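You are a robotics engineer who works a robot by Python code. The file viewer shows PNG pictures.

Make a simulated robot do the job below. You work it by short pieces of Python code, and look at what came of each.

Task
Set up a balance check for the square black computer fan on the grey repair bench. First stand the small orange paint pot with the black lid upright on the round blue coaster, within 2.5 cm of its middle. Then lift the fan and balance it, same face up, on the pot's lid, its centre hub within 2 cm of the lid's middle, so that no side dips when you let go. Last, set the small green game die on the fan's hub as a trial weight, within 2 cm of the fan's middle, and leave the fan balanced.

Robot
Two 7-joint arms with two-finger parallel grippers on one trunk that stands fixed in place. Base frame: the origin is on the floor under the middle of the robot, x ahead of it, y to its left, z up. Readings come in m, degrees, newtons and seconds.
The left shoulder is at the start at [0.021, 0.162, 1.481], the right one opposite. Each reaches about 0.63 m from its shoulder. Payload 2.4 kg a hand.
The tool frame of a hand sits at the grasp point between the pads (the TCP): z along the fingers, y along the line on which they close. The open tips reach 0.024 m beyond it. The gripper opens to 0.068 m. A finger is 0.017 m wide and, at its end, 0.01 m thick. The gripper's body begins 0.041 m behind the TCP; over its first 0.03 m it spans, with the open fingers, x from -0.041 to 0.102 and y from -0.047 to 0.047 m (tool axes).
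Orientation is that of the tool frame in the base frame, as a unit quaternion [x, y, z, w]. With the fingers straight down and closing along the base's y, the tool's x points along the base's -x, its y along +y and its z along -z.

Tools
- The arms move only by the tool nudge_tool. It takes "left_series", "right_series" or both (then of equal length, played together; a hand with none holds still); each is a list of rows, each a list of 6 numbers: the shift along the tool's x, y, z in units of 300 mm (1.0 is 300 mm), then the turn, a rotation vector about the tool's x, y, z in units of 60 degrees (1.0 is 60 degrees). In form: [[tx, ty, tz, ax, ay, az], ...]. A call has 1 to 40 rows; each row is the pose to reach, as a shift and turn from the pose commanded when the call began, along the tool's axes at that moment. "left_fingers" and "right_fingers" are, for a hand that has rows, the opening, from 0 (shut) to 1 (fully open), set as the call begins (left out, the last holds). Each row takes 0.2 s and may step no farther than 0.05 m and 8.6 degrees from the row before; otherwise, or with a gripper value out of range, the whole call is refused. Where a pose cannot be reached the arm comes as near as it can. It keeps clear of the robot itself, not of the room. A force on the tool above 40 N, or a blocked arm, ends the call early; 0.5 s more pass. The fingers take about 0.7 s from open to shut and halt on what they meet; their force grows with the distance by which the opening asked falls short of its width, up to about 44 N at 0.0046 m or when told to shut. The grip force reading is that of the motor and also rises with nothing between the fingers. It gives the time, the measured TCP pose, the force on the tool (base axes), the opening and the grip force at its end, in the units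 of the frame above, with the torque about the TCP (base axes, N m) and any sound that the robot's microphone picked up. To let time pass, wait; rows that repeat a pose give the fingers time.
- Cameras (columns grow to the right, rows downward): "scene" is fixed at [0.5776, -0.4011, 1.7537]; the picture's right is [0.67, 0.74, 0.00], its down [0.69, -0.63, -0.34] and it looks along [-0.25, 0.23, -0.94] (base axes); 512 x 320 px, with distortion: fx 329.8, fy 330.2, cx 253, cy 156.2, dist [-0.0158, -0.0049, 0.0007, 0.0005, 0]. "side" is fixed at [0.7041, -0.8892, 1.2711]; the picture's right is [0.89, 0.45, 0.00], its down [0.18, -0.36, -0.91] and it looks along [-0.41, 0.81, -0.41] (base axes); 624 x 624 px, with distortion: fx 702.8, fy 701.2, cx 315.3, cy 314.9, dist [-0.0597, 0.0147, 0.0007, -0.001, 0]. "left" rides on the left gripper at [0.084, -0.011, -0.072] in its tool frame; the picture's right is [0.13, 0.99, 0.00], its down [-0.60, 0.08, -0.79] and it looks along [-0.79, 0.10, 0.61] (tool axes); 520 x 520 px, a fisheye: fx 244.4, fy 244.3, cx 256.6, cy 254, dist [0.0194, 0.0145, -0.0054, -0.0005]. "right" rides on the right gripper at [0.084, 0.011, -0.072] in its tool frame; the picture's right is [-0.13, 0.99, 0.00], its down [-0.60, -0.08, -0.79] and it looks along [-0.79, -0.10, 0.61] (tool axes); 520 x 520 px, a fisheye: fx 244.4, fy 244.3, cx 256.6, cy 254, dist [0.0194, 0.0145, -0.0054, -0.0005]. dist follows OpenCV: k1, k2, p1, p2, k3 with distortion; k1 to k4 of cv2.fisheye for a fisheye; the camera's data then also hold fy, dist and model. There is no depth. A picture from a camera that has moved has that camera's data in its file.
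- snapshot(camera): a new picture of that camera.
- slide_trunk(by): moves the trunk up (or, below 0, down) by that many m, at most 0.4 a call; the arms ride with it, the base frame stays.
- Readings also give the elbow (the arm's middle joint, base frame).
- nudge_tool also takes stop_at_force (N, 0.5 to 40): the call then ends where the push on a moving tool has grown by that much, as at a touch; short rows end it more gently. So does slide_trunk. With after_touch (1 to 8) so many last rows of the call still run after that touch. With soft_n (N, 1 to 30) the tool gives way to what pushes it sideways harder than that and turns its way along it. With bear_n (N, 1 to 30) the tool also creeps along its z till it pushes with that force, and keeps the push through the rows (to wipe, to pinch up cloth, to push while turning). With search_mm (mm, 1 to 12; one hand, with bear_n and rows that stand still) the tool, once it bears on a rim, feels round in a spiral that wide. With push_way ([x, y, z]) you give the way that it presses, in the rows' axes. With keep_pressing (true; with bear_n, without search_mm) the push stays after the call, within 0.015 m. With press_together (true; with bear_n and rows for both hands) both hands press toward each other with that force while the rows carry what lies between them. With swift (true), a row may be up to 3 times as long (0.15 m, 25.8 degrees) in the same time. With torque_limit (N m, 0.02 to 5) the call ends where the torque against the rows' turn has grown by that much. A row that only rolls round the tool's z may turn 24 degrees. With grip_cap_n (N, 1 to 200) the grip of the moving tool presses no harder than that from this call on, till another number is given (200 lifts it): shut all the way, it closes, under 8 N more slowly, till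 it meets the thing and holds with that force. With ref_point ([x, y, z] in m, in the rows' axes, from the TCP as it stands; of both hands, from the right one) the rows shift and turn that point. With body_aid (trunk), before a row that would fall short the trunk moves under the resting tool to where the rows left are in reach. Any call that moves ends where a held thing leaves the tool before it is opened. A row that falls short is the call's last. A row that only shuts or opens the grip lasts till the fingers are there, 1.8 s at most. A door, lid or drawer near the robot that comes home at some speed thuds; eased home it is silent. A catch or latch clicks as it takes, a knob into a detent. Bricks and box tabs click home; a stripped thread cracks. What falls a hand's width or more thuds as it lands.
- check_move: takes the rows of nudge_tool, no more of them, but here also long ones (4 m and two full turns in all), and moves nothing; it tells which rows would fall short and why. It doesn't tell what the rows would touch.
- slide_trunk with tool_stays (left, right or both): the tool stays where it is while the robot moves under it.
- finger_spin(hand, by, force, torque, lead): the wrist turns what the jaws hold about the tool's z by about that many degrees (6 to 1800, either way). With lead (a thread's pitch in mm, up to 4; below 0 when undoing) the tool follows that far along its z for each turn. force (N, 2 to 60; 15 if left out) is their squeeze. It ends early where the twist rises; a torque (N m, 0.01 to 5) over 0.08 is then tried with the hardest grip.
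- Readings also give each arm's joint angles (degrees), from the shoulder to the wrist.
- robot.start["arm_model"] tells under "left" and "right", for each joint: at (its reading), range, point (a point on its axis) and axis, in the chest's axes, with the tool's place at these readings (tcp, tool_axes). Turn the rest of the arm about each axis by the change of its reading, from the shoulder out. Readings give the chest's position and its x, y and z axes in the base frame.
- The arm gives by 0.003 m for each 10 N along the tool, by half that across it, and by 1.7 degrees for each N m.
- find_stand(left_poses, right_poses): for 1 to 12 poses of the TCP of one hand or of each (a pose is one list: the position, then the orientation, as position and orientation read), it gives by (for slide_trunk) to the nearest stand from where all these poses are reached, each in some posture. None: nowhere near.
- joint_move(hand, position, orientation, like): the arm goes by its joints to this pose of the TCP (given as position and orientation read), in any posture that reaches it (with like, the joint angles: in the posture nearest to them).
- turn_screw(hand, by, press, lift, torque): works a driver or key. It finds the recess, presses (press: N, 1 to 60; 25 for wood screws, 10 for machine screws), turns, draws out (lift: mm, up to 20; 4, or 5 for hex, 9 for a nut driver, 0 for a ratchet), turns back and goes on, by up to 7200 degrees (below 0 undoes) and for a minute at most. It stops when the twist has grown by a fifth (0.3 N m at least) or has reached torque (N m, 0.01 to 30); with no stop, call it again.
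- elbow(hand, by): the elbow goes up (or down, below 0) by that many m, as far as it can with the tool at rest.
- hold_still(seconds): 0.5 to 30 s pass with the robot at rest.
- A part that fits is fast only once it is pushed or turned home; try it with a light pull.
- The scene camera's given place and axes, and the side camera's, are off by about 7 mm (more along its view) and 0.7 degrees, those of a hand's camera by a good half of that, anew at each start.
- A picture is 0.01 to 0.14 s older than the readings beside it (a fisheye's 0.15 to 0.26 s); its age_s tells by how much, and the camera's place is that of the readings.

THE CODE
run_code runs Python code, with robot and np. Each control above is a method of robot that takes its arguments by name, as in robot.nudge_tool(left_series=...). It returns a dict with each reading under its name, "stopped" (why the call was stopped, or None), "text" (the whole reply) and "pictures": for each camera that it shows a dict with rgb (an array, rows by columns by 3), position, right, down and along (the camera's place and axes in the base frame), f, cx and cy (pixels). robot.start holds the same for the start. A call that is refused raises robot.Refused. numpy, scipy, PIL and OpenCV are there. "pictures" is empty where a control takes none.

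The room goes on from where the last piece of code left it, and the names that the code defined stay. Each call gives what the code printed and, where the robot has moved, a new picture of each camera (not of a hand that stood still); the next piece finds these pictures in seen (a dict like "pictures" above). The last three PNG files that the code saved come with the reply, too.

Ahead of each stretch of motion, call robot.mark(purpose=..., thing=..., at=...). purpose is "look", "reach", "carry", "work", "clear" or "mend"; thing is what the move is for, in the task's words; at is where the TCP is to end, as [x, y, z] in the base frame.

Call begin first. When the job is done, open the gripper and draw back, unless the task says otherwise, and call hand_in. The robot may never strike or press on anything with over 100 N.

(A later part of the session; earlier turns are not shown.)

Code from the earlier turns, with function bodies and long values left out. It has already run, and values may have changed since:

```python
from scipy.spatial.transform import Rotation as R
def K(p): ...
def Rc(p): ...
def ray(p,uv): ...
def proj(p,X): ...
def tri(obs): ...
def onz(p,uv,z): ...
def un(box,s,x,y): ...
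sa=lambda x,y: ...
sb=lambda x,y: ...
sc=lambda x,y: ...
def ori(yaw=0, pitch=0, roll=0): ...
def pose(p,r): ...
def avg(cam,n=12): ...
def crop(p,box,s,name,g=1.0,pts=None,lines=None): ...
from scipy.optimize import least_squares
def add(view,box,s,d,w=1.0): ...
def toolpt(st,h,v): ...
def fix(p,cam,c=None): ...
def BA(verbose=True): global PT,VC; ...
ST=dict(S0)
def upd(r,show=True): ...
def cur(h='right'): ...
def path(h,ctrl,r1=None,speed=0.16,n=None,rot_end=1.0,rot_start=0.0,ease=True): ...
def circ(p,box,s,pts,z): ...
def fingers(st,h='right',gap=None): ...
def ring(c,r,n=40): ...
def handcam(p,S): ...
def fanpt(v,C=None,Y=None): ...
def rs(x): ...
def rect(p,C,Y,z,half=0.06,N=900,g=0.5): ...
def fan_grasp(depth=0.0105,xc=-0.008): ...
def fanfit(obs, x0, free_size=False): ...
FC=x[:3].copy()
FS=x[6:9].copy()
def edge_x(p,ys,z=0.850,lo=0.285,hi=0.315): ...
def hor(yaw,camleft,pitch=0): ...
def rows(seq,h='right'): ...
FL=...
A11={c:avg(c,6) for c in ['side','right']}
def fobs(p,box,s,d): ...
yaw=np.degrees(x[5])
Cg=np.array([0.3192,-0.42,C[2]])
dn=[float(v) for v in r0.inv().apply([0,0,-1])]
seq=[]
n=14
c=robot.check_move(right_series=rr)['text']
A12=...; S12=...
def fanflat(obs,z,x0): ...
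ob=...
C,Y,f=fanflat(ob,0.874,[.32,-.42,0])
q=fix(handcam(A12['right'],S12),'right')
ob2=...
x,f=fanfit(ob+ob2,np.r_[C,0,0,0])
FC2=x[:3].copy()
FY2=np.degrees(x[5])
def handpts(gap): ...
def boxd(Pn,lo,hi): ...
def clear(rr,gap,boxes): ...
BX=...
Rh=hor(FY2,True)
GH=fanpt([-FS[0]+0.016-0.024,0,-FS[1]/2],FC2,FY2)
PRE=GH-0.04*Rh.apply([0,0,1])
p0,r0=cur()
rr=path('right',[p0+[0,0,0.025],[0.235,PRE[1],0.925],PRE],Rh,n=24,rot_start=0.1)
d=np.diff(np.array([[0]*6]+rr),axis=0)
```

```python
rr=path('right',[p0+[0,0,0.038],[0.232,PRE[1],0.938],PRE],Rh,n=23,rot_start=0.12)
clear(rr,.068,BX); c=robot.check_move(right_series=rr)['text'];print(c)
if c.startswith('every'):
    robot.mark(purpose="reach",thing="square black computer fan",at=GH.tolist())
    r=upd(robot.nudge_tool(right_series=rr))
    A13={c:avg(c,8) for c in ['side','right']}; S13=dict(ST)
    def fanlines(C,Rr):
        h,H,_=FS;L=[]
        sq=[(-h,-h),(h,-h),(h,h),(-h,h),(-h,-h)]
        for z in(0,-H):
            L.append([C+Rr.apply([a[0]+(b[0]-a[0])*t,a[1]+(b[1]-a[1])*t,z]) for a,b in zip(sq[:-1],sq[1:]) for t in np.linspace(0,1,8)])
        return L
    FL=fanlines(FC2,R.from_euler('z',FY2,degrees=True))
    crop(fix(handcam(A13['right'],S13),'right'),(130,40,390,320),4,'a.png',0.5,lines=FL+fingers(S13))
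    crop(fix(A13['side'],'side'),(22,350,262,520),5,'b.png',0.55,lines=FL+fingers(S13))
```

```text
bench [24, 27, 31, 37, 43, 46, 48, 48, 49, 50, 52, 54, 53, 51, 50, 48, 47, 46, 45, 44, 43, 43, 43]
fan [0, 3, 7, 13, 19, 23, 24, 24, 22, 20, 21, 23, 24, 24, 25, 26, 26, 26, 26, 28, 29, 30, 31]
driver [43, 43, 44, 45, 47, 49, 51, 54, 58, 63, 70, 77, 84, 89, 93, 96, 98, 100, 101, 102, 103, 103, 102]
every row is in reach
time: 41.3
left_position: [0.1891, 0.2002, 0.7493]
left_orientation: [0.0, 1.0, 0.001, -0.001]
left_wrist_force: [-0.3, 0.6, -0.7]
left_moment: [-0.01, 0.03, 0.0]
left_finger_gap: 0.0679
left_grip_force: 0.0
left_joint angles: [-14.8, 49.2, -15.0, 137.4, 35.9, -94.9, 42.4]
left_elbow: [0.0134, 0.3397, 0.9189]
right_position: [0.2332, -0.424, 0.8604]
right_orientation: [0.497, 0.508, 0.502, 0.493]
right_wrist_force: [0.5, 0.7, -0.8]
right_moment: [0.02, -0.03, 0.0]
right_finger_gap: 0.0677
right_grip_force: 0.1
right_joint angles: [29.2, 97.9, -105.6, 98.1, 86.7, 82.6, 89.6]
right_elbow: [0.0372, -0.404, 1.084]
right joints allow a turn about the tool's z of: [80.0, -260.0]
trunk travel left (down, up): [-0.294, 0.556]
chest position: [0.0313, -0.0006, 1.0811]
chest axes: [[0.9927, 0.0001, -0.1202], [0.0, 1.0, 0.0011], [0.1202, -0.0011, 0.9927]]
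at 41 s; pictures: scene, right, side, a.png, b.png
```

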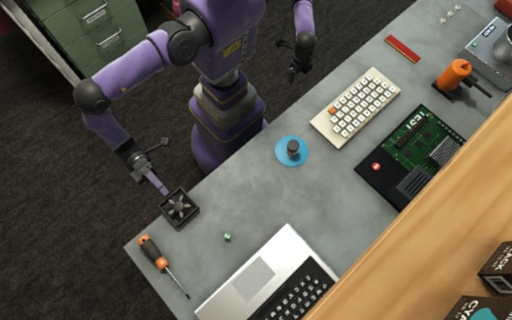

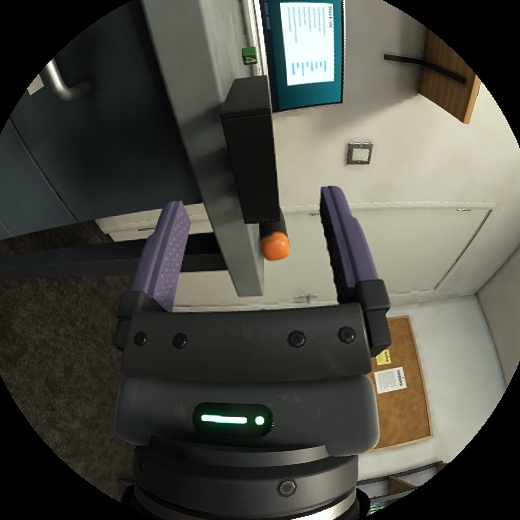

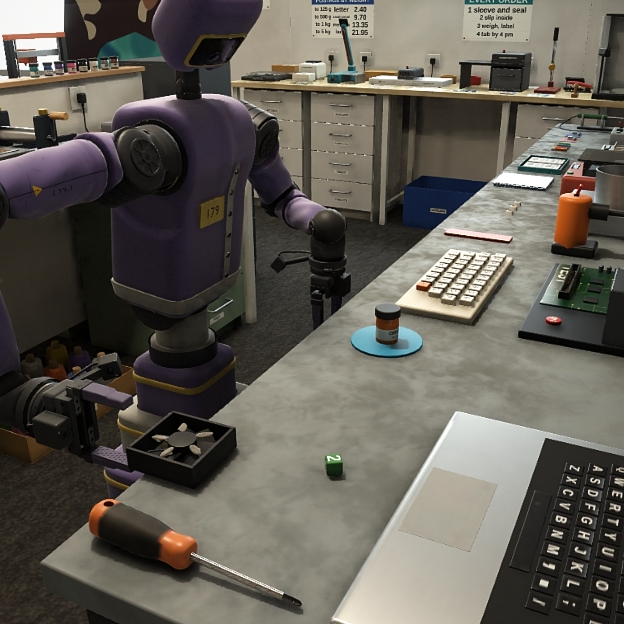

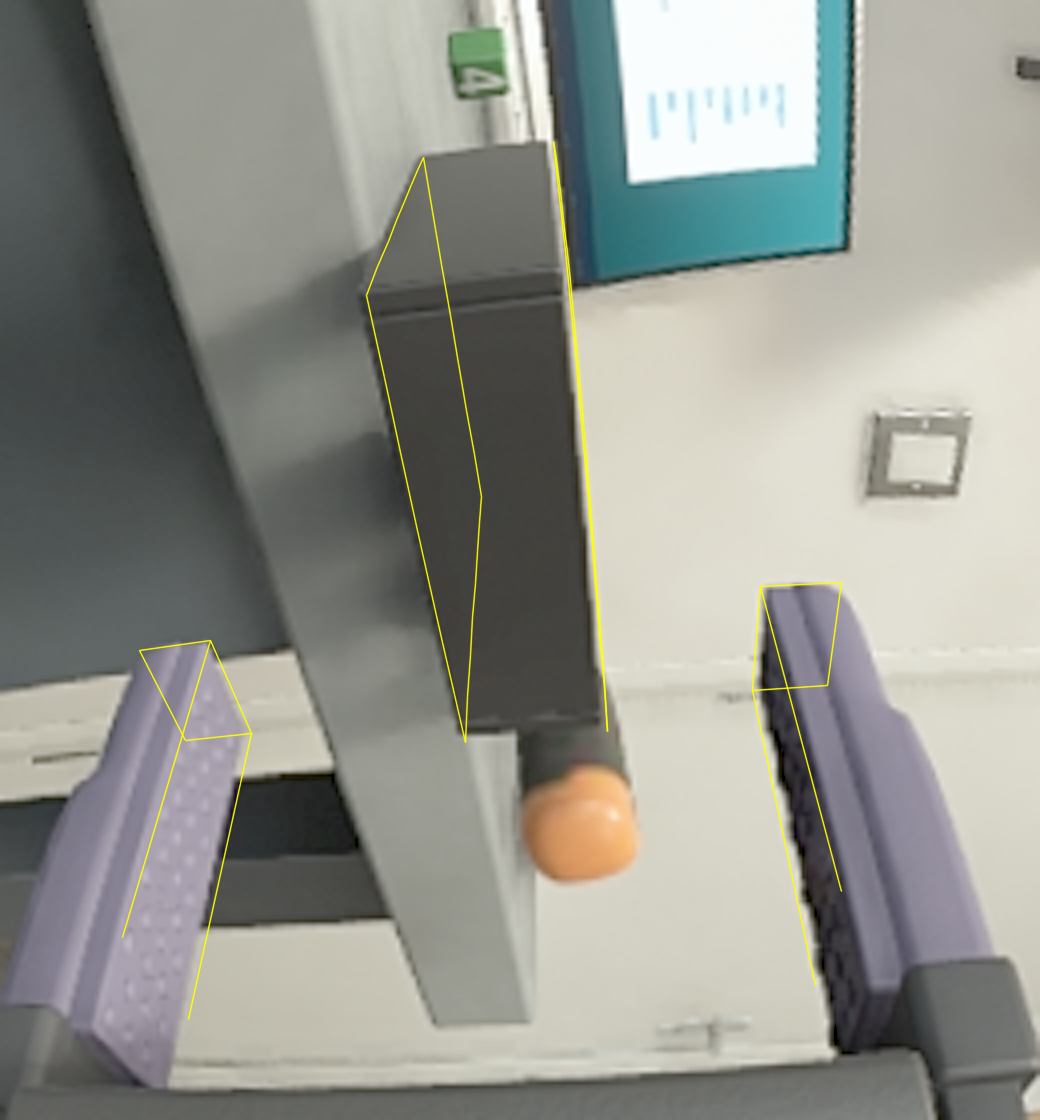

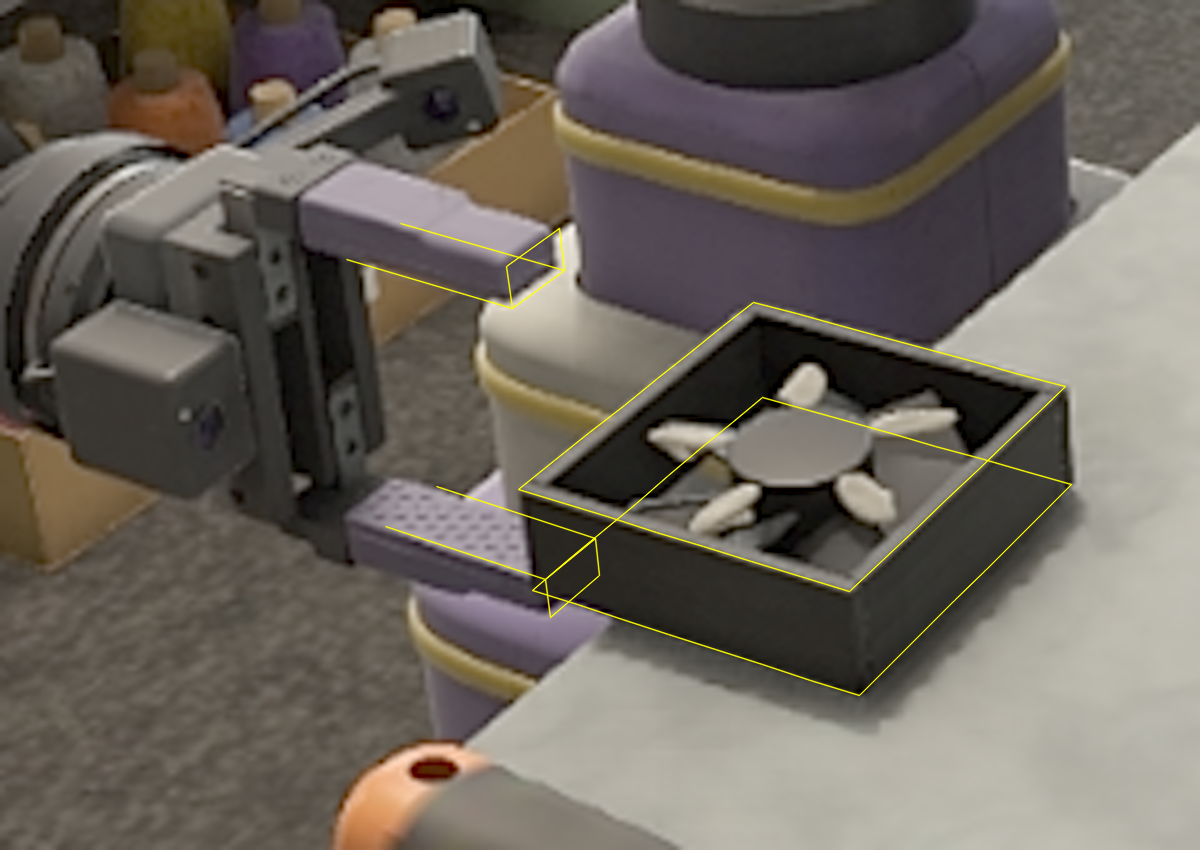

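```python
GH=np.array([0.2733,-0.4215,0.8622]); Rh=hor(1.3,True)
LID=np.array([0.4095,-0.0745,0.9012])
for yw in (20,30,40,50):
    Rp=hor(yw,True);a=Rp.apply([0,0,1]);Tp=LID-0.047*a+[0,0,0.012]
    seq=[(GH,Rh),(GH+[0,0,0.075],Rh),(Tp+[0,0,0.025],Rp),(Tp,Rp),(Tp-0.04*a,Rp),((0.37,-0.25,0.96),Rp),((0.45,-0.376,0.92),ori(12,25)),((0.461,-0.376,0.878),ori(12,25))]
    print(yw,robot.check_move(right_series=rows(seq))['text'])
rr=path('right',[GH],Rh,n=6)
r=upd(robot.nudge_tool(right_series=rr,right_fingers=0.6))
A14={c:avg(c,8) for c in ['side','right']}; S14=dict(ST)
crop(fix(handcam(A14['right'],S14),'right'),(150,70,370,320),4,'a.png',0.5,lines=FL+fingers(S14))
crop(fix(A14['side'],'side'),(62,370,262,520),5,'b.png',0.55,lines=FL+fingers(S14))
```

```text
20 every row is in reach
30 every row is in reach
40 every row is in reach
50 every row is in reach
time: 42.9
left_position: [0.1891, 0.2002, 0.7493]
left_orientation: [0.0, 1.0, 0.001, -0.001]
left_wrist_force: [-0.6, -0.4, -0.1]
left_moment: [-0.01, -0.01, 0.01]
left_finger_gap: 0.0679
left_grip_force: 0.1
left_joint angles: [-14.8, 49.2, -15.0, 137.4, 35.9, -94.8, 42.4]
left_elbow: [0.0134, 0.3397, 0.9189]
right_position: [0.2725, -0.4231, 0.8626]
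right_orientation: [0.493, 0.507, 0.507, 0.493]
right_wrist_force: [0.3, -0.1, -0.4]
right_moment: [-0.02, 0.01, -0.01]
right_finger_gap: 0.0409
right_grip_force: 0.0
right_joint angles: [32.4, 96.1, -99.9, 96.9, 87.5, 74.4, 89.5]
right_elbow: [0.0442, -0.4047, 1.0771]
right joints allow a turn about the tool's z of: [80.0, -260.0]
trunk travel left (down, up): [-0.294, 0.556]
chest position: [0.0315, -0.0006, 1.0811]
chest axes: [[0.9927, 0.0001, -0.1204], [0.0, 1.0, 0.0011], [0.1204, -0.0011, 0.9927]]
at 43 s; pictures: scene, right, side, a.png, b.png
```

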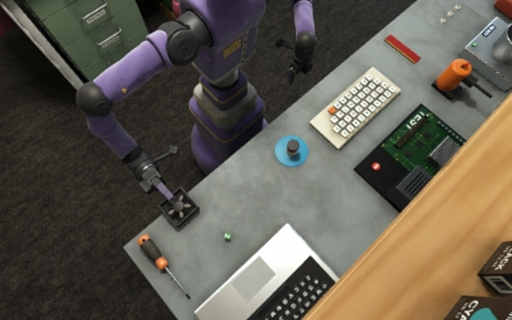

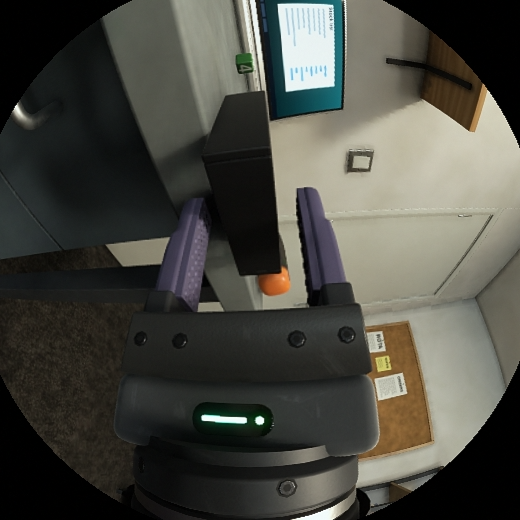

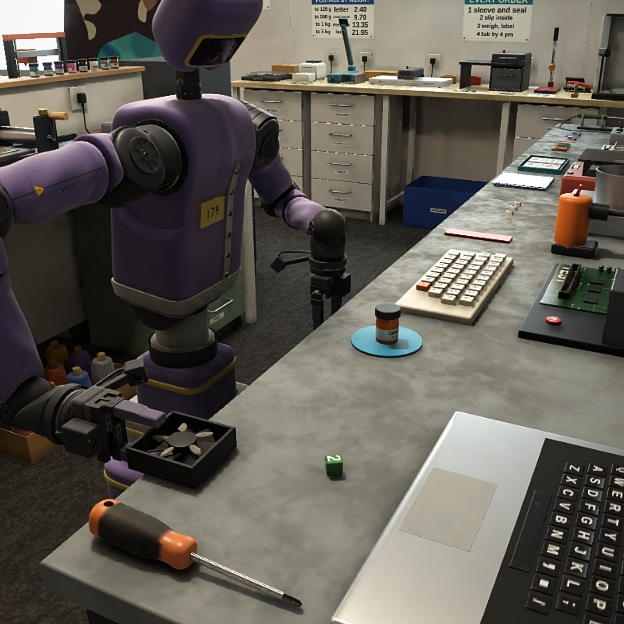

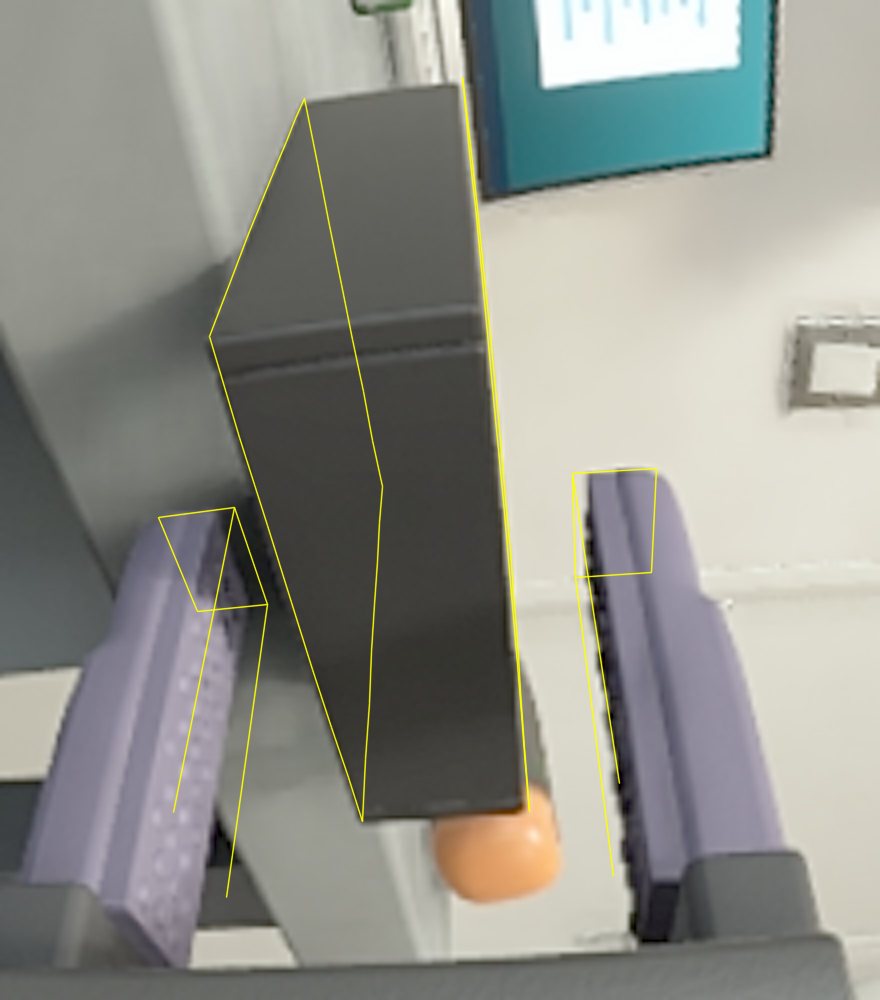

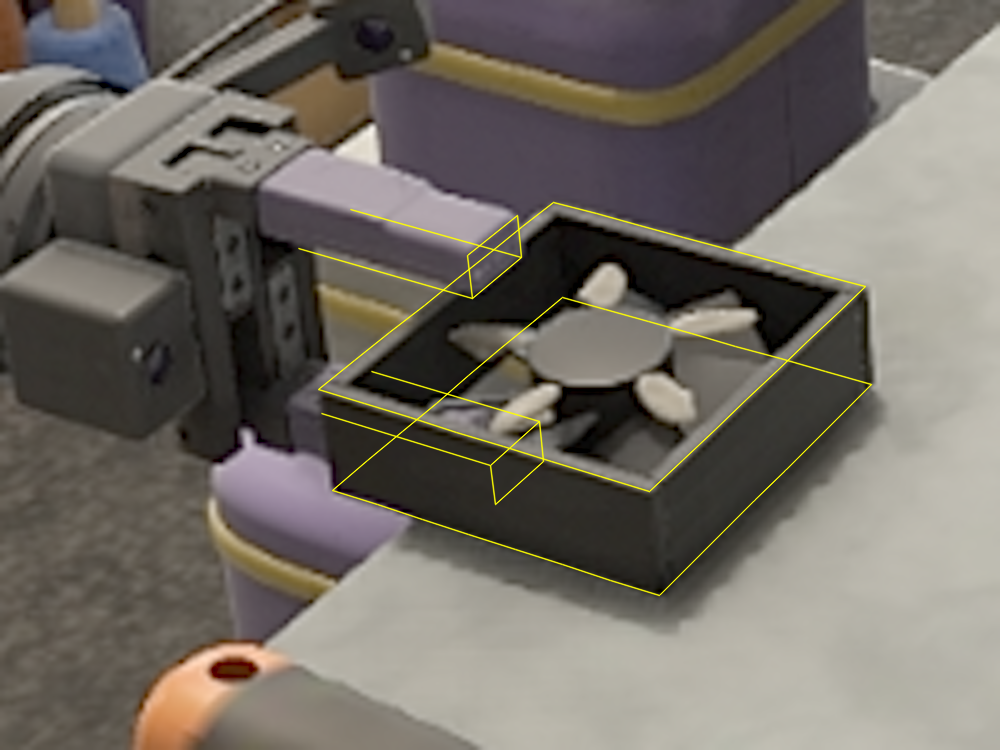

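```python
r=upd(robot.nudge_tool(right_series=[[0]*6],right_fingers=0.0,grip_cap_n=25))
A15={c:avg(c,8) for c in ['side','right']}; S15=dict(ST)
crop(fix(handcam(A15['right'],S15),'right'),(150,70,370,320),4,'a.png',0.5,lines=FL)
crop(fix(A15['side'],'side'),(62,370,262,520),5,'b.png',0.55,lines=FL)
```

```text
time: 43.8
left_position: [0.189, 0.2002, 0.7493]
left_orientation: [0.0, 1.0, 0.001, -0.001]
left_wrist_force: [0.5, 0.3, 0.2]
left_mean force: [0.12, 0.44, -0.07]
left_moment: [-0.03, 0.03, -0.02]
left_finger_gap: 0.0679
left_grip_force: 0.0
left_joint angles: [-14.8, 49.2, -15.0, 137.4, 35.9, -94.8, 42.4]
left_elbow: [0.0134, 0.3397, 0.9189]
right_position: [0.2727, -0.4232, 0.8628]
right_orientation: [0.493, 0.507, 0.508, 0.491]
right_wrist_force: [-0.8, 0.7, -0.4]
right_mean force: [0.22, -0.01, -0.18]
right_moment: [0.0, -0.01, -0.02]
right_finger_gap: 0.0244
right_grip_force: 15.8
right_joint angles: [32.4, 96.2, -99.8, 96.9, 87.5, 74.1, 89.8]
right_elbow: [0.0437, -0.4017, 1.0777]
right joints allow a turn about the tool's z of: [80.0, -260.0]
trunk travel left (down, up): [-0.294, 0.556]
chest position: [0.0314, -0.0005, 1.0811]
chest axes: [[0.9927, 0.0001, -0.1203], [0.0, 1.0, 0.0011], [0.1203, -0.0011, 0.9927]]
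at 44 s; pictures: scene, right, side, a.png, b.png
```

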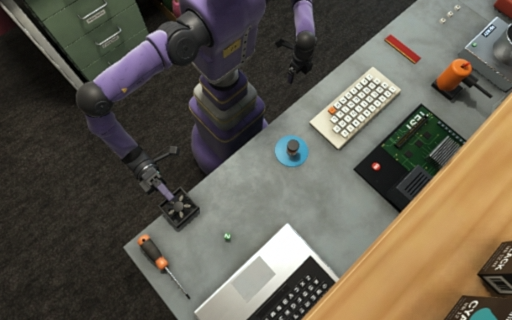

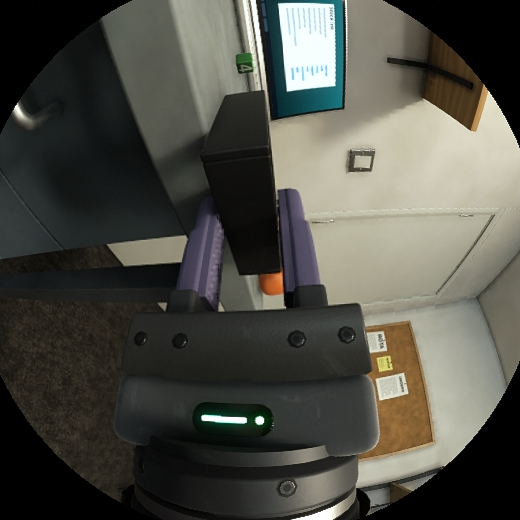

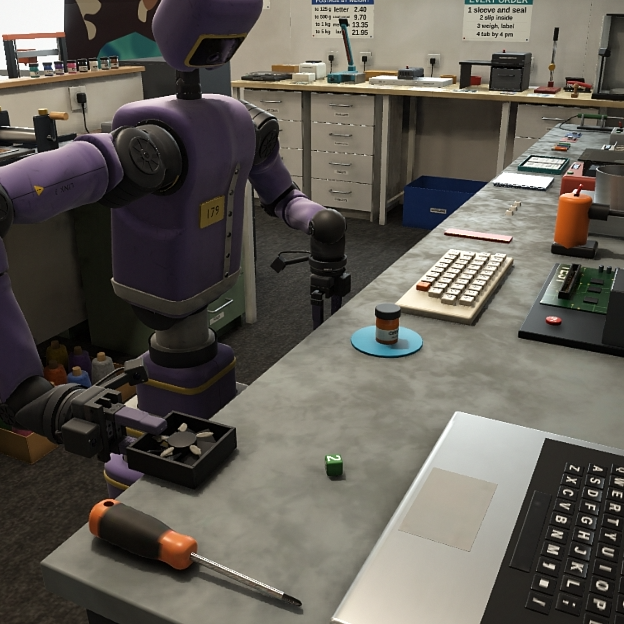

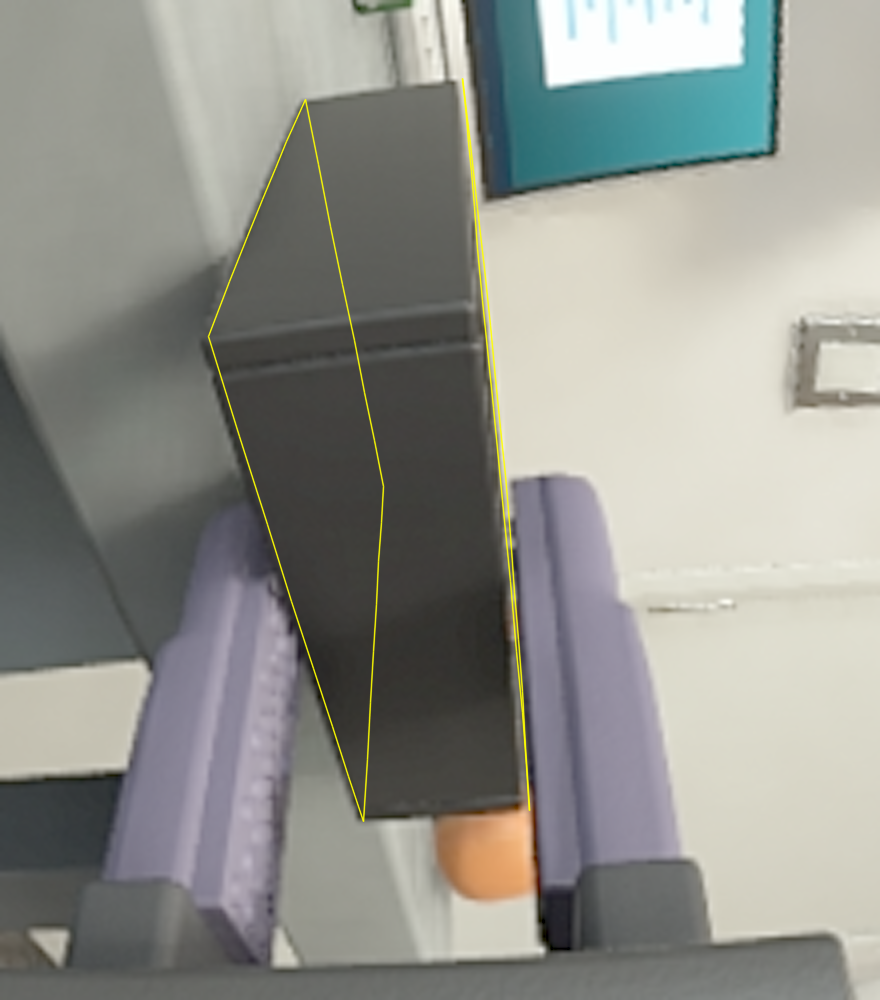

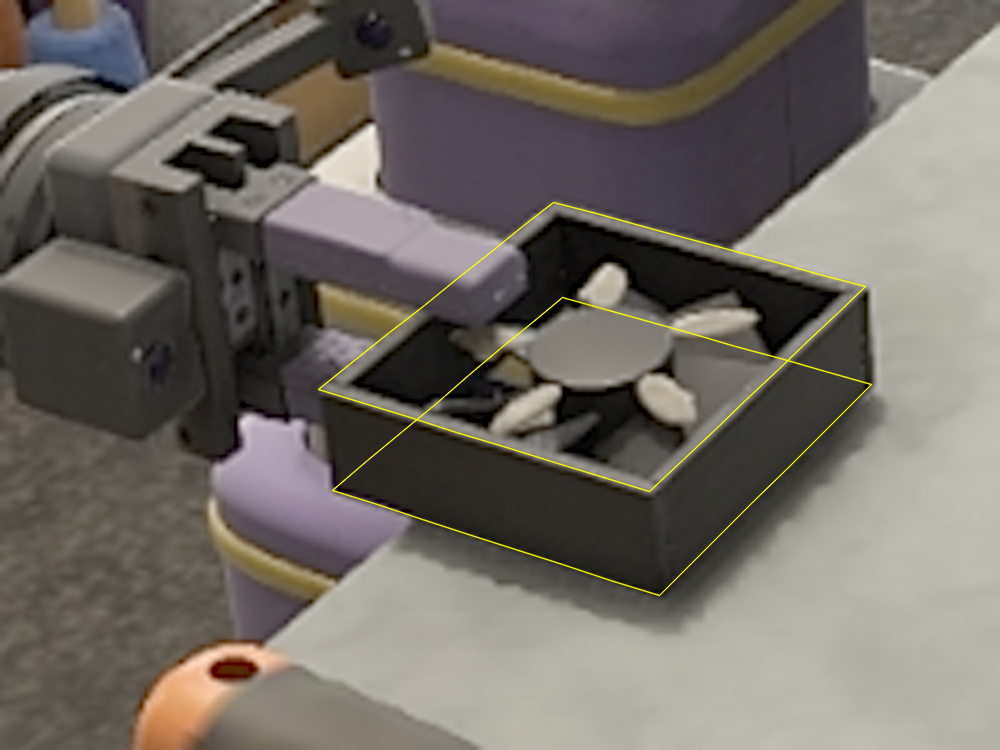

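```python
p0,r0=cur()
FT=r0.inv().apply(np.array([0.3203,-0.4212,0.8744])-p0); print(FT)
Rp=hor(40,True); Tp=LID+[0,0,FS[1]]-Rp.apply(FT); print(Tp)
robot.mark(purpose="carry",thing="square black computer fan",at=Tp.tolist())
r=upd(robot.nudge_tool(right_series=path('right',[p0+[0,0,0.025],p0+[0.002,0.012,0.045]],n=5)))
A16={c:avg(c,8) for c in ['side','right']}; S16=dict(ST)
p1,r1=cur(); RF=r0.inv()*R.from_euler('z',FY2,degrees=True)
FL=fanlines(p1+r1.apply(FT),r1*RF)
crop(fix(handcam(A16['right'],S16),'right'),(150,70,370,320),4,'a.png',0.5,lines=FL)
crop(fix(A16['side'],'side'),(62,330,262,480),5,'b.png',0.55,lines=FL)
```

```text
[0.00055811 0.0116438  0.04762804]
[ 0.37337355 -0.10554225  0.91381619]
time: 45.2
left_position: [0.1892, 0.2002, 0.7493]
left_orientation: [0.0, 1.0, 0.001, -0.001]
left_wrist_force: [0.1, 0.2, -0.3]
left_moment: [-0.01, 0.01, 0.01]
left_finger_gap: 0.0679
left_grip_force: 0.1
left_joint angles: [-14.8, 49.2, -15.0, 137.4, 35.9, -94.9, 42.4]
left_elbow: [0.0134, 0.3397, 0.9189]
right_position: [0.274, -0.4091, 0.9088]
right_orientation: [0.493, 0.506, 0.508, 0.493]
right_wrist_force: [0.3, 0.4, -1.6]
right_moment: [0.02, 0.04, 0.03]
right_finger_gap: 0.0241
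right_grip_force: 25.5
right_joint angles: [33.6, 106.7, -95.9, 109.7, 87.8, 68.8, 87.2]
right_elbow: [0.0297, -0.3994, 1.1134]
right joints allow a turn about the tool's z of: [80.0, -260.0]
trunk travel left (down, up): [-0.294, 0.556]
chest position: [0.0315, -0.0006, 1.0811]
chest axes: [[0.9927, 0.0001, -0.1204], [0.0, 1.0, 0.0011], [0.1204, -0.0011, 0.9927]]
at 45 s; pictures: scene, right, side, a.png, b.png
```

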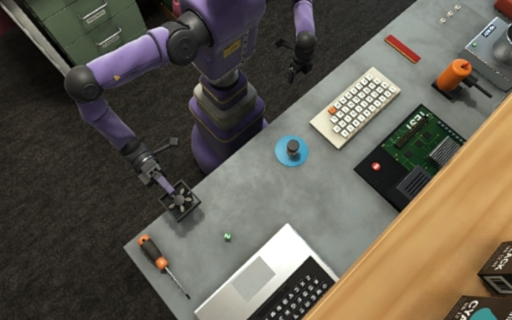

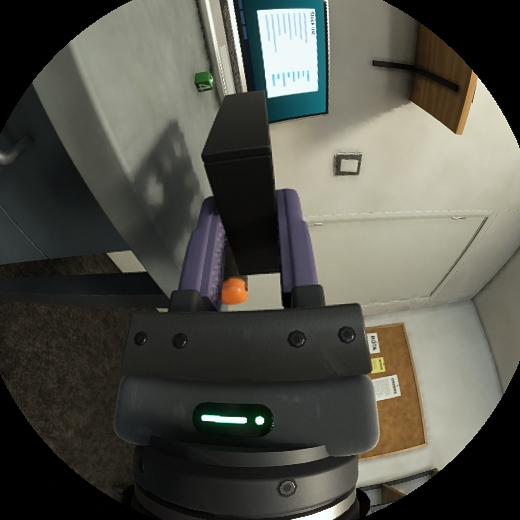

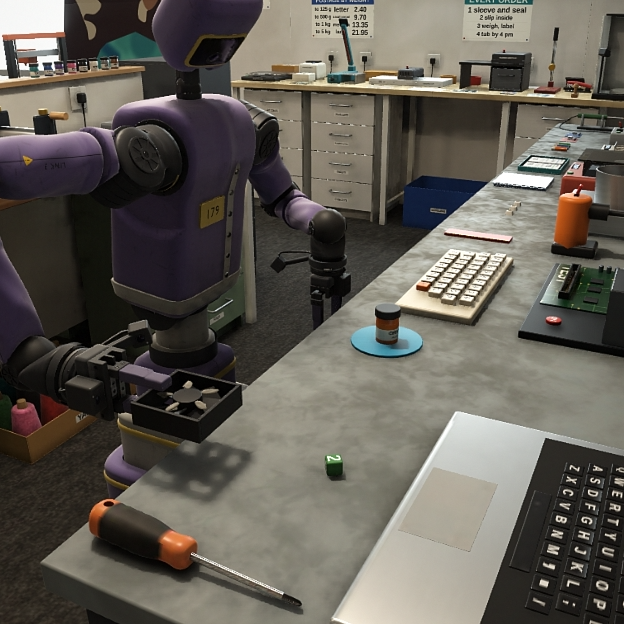

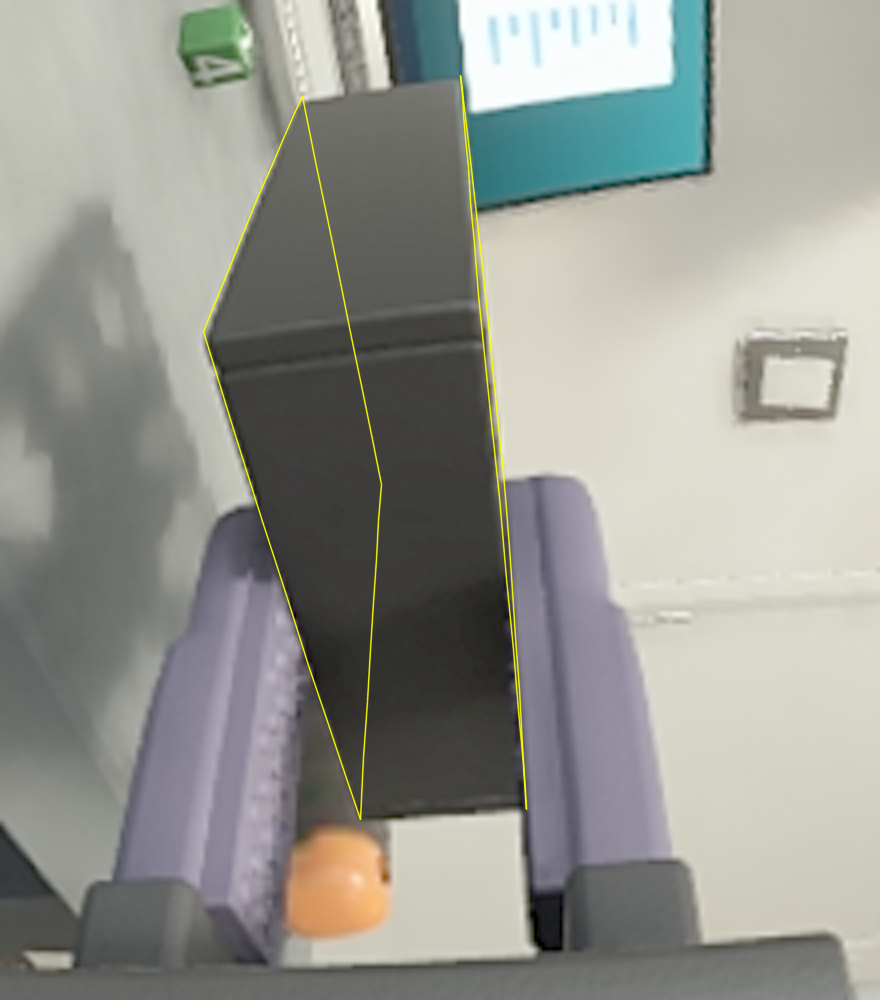

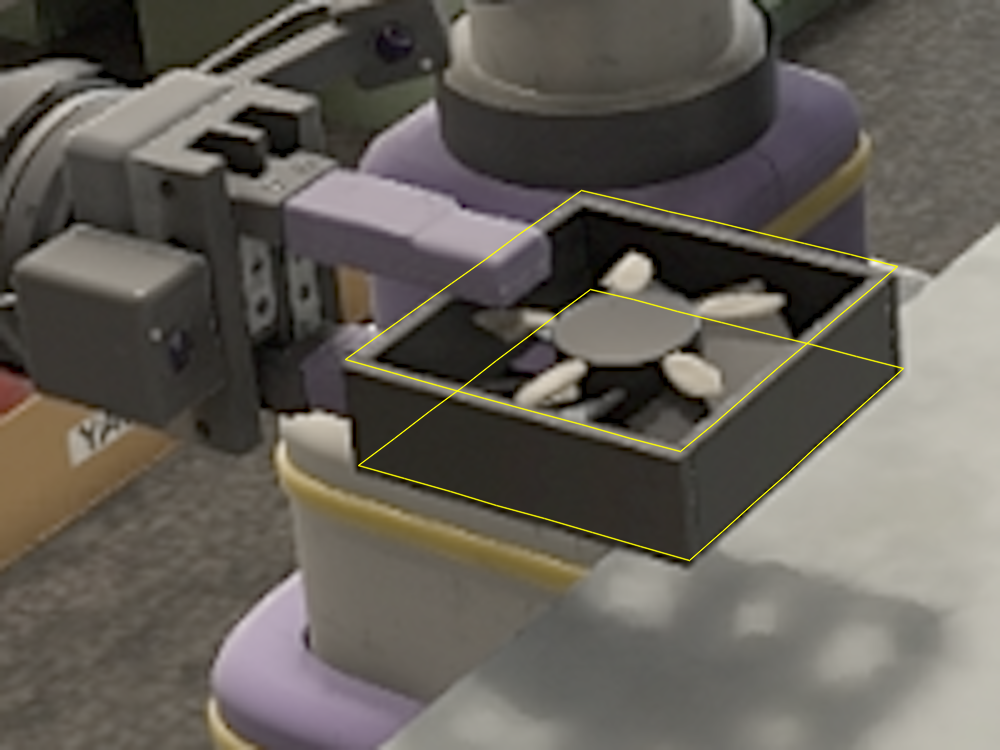

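```python
rr=path('right',[[0.30,-0.375,0.95],Tp+[-0.003,-0.015,0.036],Tp+[0,0,0.012]],Rp,speed=0.15)
clear(rr,.024,{'bench':BX['bench'],'pot':(LID-[.017,.017,.05],LID+[.017,.017,0])})
c=robot.check_move(right_series=rr)['text'];print(len(rr),c)
if c.startswith('every'):
    r=upd(robot.nudge_tool(right_series=rr))
    A17={c:avg(c,10) for c in ['side','right','scene']}; S17=dict(ST)
    p1,r1=cur(); print('fan centre',p1+r1.apply(FT), r1.apply([0,1,0]))
    FL=fanlines(p1+r1.apply(FT),r1*RF); PL=[ring(LID,.0168),ring(LID-[0,0,.0475],.0152)]
    crop(fix(handcam(A17['right'],S17),'right'),(90,60,330,300),4,'a.png',0.5,lines=FL+PL)
    crop(fix(A17['side'],'side'),(320,245,450,365),8,'b.png',0.55,lines=FL+PL)
    crop(fix(A17['scene'],'scene'),(260,110,330,180),12,'c.png',0.55,lines=FL[:1]+PL[:1])
```

```text
bench [35, 40, 48, 54, 52, 50, 50, 51, 51, 51, 50, 48, 45, 41, 35, 30, 27]
pot [282, 277, 270, 258, 244, 227, 205, 176, 146, 117, 89, 63, 41, 22, 11, 6, 5]
17 every row is in reach
time: 49.0
left_position: [0.1894, 0.2003, 0.7501]
left_orientation: [0.0, 1.0, 0.001, -0.001]
left_wrist_force: [-0.1, 0.0, -0.1]
left_moment: [0.01, 0.01, 0.0]
left_finger_gap: 0.0679
left_grip_force: 0.0
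left_joint angles: [-15.0, 49.3, -14.8, 137.8, 35.9, -94.9, 42.5]
left_elbow: [0.0134, 0.3397, 0.9189]
right_position: [0.3747, -0.1044, 0.9266]
right_orientation: [0.3, 0.639, 0.641, 0.301]
right_wrist_force: [1.1, -0.2, -2.0]
right_moment: [0.02, 0.02, -0.01]
right_finger_gap: 0.0241
right_grip_force: 25.5
right_joint angles: [45.8, 70.6, -75.2, 127.2, 107.2, 25.4, 41.4]
right_elbow: [0.1185, -0.3827, 1.0035]
right joints allow a turn about the tool's z of: [190.0, -220.0]
trunk travel left (down, up): [-0.294, 0.556]
chest position: [0.0331, 0.0004, 1.079]
chest axes: [[0.9926, 0.0, -0.1217], [0.0, 1.0, 0.0002], [0.1217, -0.0001, 0.9926]]
fan centre [ 0.41096104 -0.07357222  0.93839428] [-0.00248249 -0.00195939  0.999995  ]
at 49 s; pictures: scene, right, side, a.png, b.png, c.png
```

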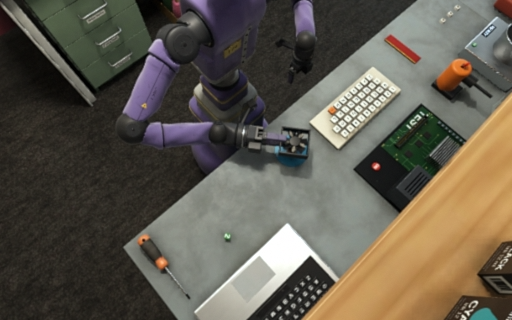

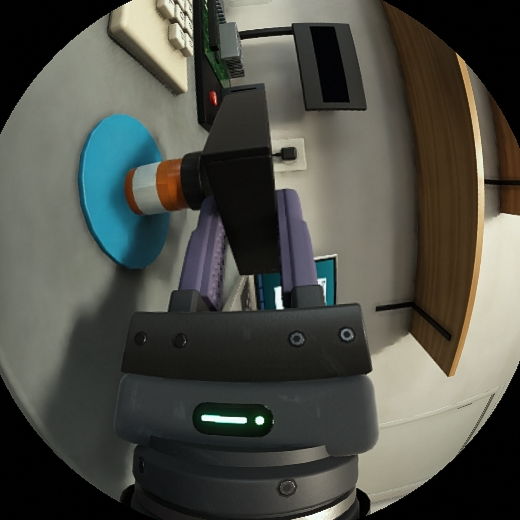

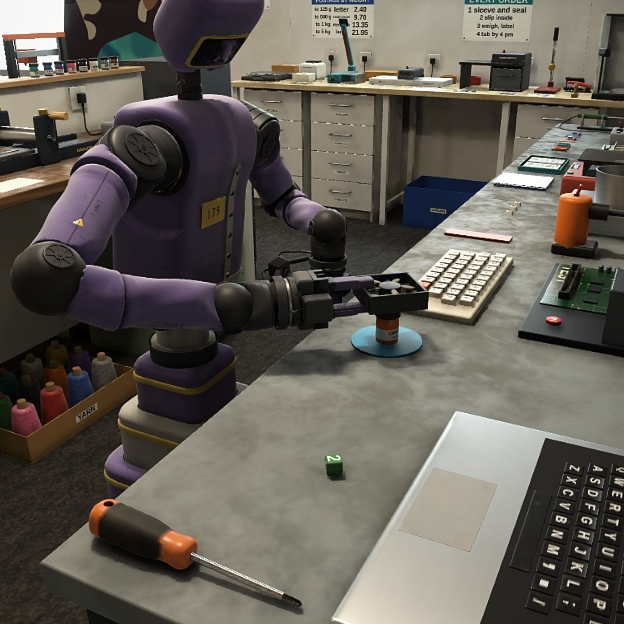

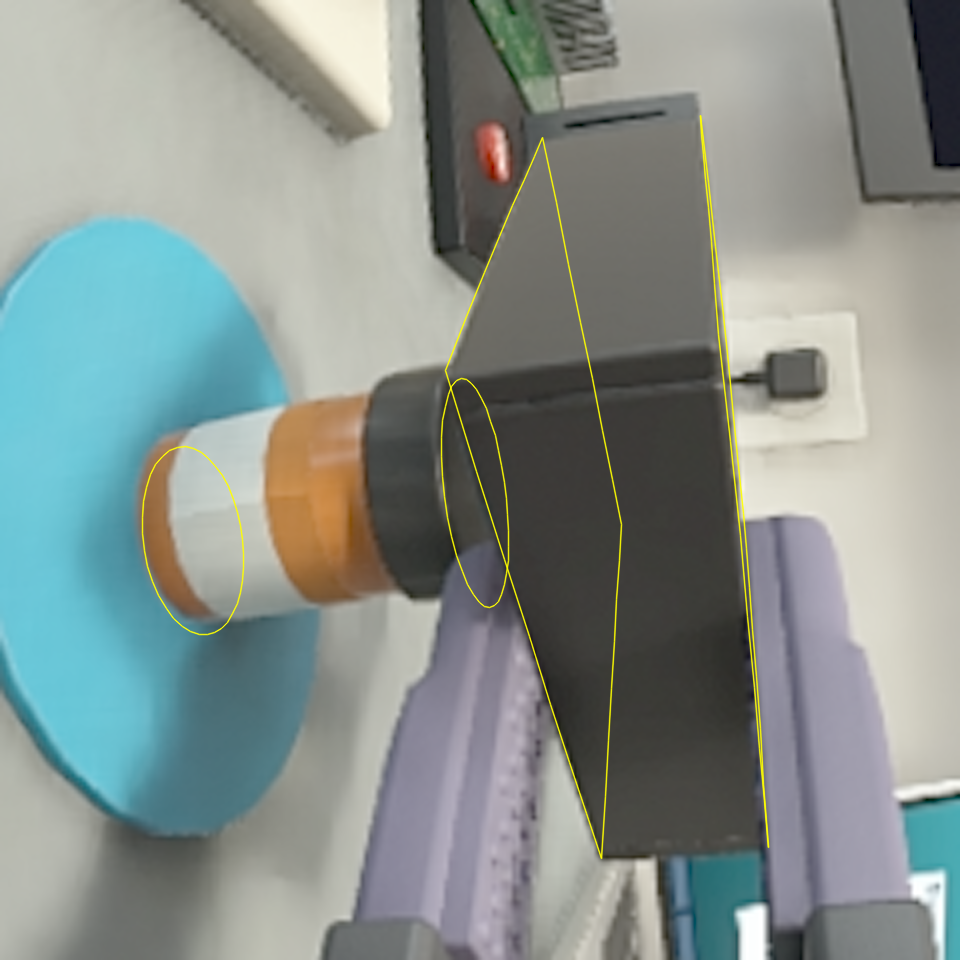

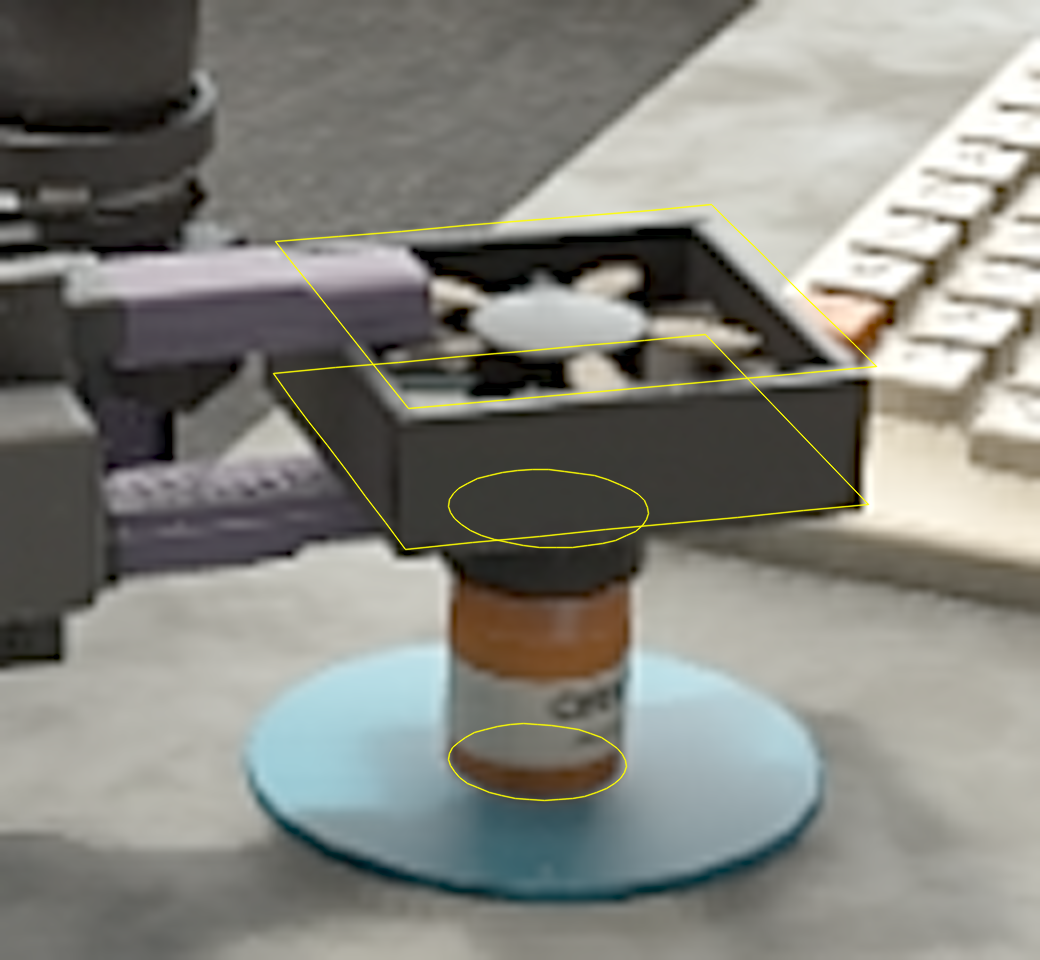

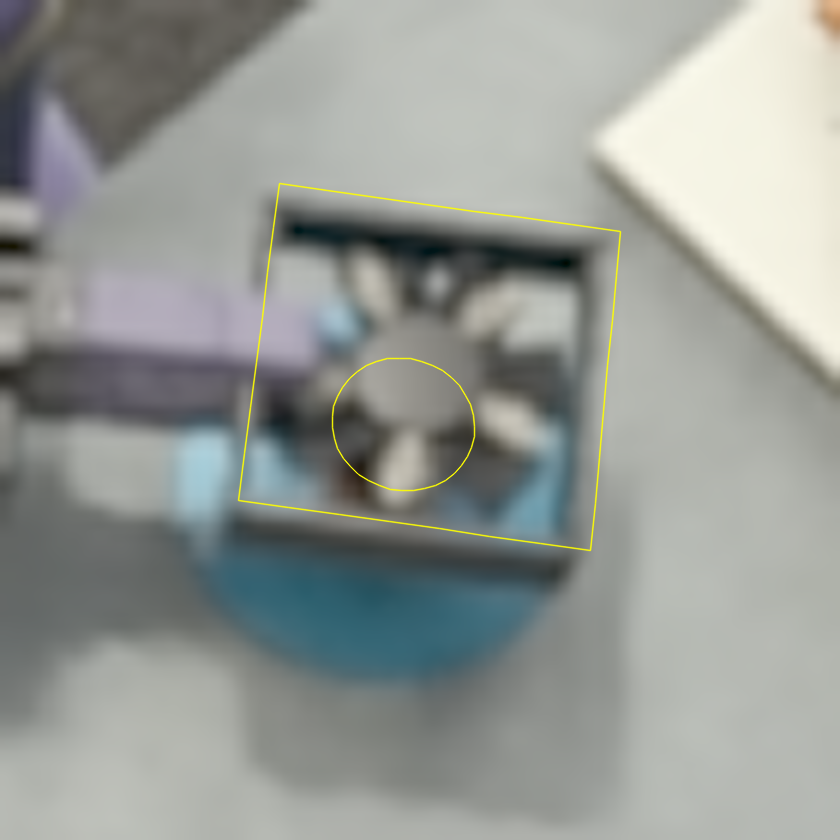

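```python
hub=tri([(VC['side'],un((320,245),8,560,321)),(VC['scene'],un((260,110),12,419,373))]);lid=tri([(VC['side'],un((335,275),8,425,265)),(VC['scene'],un((270,128),16,374,270))])
print(hub,lid)
x,f=fanfit(fobs(VC['side'],(320,245),8,dict(fSWt=(402,420),fSWb=(398,556),fSEt=(871,376),fSEb=(862,510),fNEt=(703,214),hub=(560,321)))+fobs(VC['scene'],(260,110),12,dict(hub=(419,373),fNWt=(268,190),fNEt=(609,238))),np.r_[hub[0],0,0,.7])
print(x[:3],np.degrees(x[3:]),f.round(1))
q=fix(handcam(A17['right'],S17),'right')
o,d=ray(q,un((90,60),4,414,484)); c=p1+r1.apply(FT)
d2=d[:2]/np.linalg.norm(d[:2]); nrm=np.array([-d2[1],d2[0]]); print('view dir',d2,'pot minus fan across view',(o[:2]-c[:2])@nrm*nrm)
```

```text
(array([ 0.4105, -0.0762,  0.9358]), [0.0004, 0.0004]) (array([ 0.4085, -0.074 ,  0.9013]), [0.0003, 0.0003])
[ 0.41068547 -0.076107    0.93778772] [-0.12566768 -0.20009149 39.39719806] [ 0.  -0.4  0.1  0.2 -0.1 -0.2 -0.1  0.3 -0.  -0.2 -0.1  0.3  0.2  0.2
  0.1  0.1  0.1 -0.1]
view dir [0.99414371 0.10806613] pot minus fan across view [-0.00020096  0.00184868]
at 49 s; pictures: none, as the robot has not moved
```

```python
LID=np.array([0.4085,-0.074,0.9013])
p0,r0=cur()
seq=[(p0+[-0.002*min(1,dz/7),0.002*min(1,dz/7),-dz/1000],r0) for dz in (2,4.5,7,9,10.5,11.5,12.4,13.2,14.0)]
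r=upd(robot.nudge_tool(right_series=rows(seq),stop_at_force=2.0))
A18={c:avg(c,8) for c in ['side','right','scene']}; S18=dict(ST)
FL=fanlines(LID+[0,0,FS[1]],R.from_euler('z',39.4,degrees=True)); PL=[ring(LID,.0168),ring(LID-[0,0,.0475],.0152)]
crop(fix(handcam(A18['right'],S18),'right'),(90,60,330,300),4,'a.png',0.5)
crop(fix(A18['side'],'side'),(320,245,450,365),8,'b.png',0.55,lines=FL+PL)
crop(fix(A18['scene'],'scene'),(260,110,330,180),12,'c.png',0.55,lines=FL[:1])
```

```text
time: 51.1
left_position: [0.1895, 0.2004, 0.75]
left_orientation: [0.0, 1.0, 0.001, -0.001]
left_wrist_force: [-0.3, -0.5, -0.1]
left_moment: [-0.01, 0.04, 0.02]
left_finger_gap: 0.0679
left_grip_force: 0.1
left_joint angles: [-15.0, 49.3, -14.8, 137.8, 35.9, -94.9, 42.5]
left_elbow: [0.0134, 0.3397, 0.9189]
right_position: [0.3718, -0.1041, 0.9143]
right_orientation: [0.3, 0.639, 0.642, 0.301]
right_wrist_force: [-0.4, 0.1, -0.2]
right_moment: [-0.01, 0.03, 0.0]
right_finger_gap: 0.0241
right_grip_force: 26.0
right_joint angles: [44.1, 69.2, -75.6, 125.6, 103.8, 26.4, 43.0]
right_elbow: [0.118, -0.3731, 0.9933]
right joints allow a turn about the tool's z of: [200.0, -220.0]
trunk travel left (down, up): [-0.293, 0.557]
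chest position: [0.0329, 0.0005, 1.079]
chest axes: [[0.9926, 0.0, -0.1216], [0.0, 1.0, 0.0001], [0.1216, -0.0001, 0.9926]]
stopped in row 8 (right hand): the force on the tool changed by as much as was asked; the commanded pose now lies on the row's line, as far along as the tool got
at 51 s; pictures: scene, right, side, a.png, b.png, c.png
```

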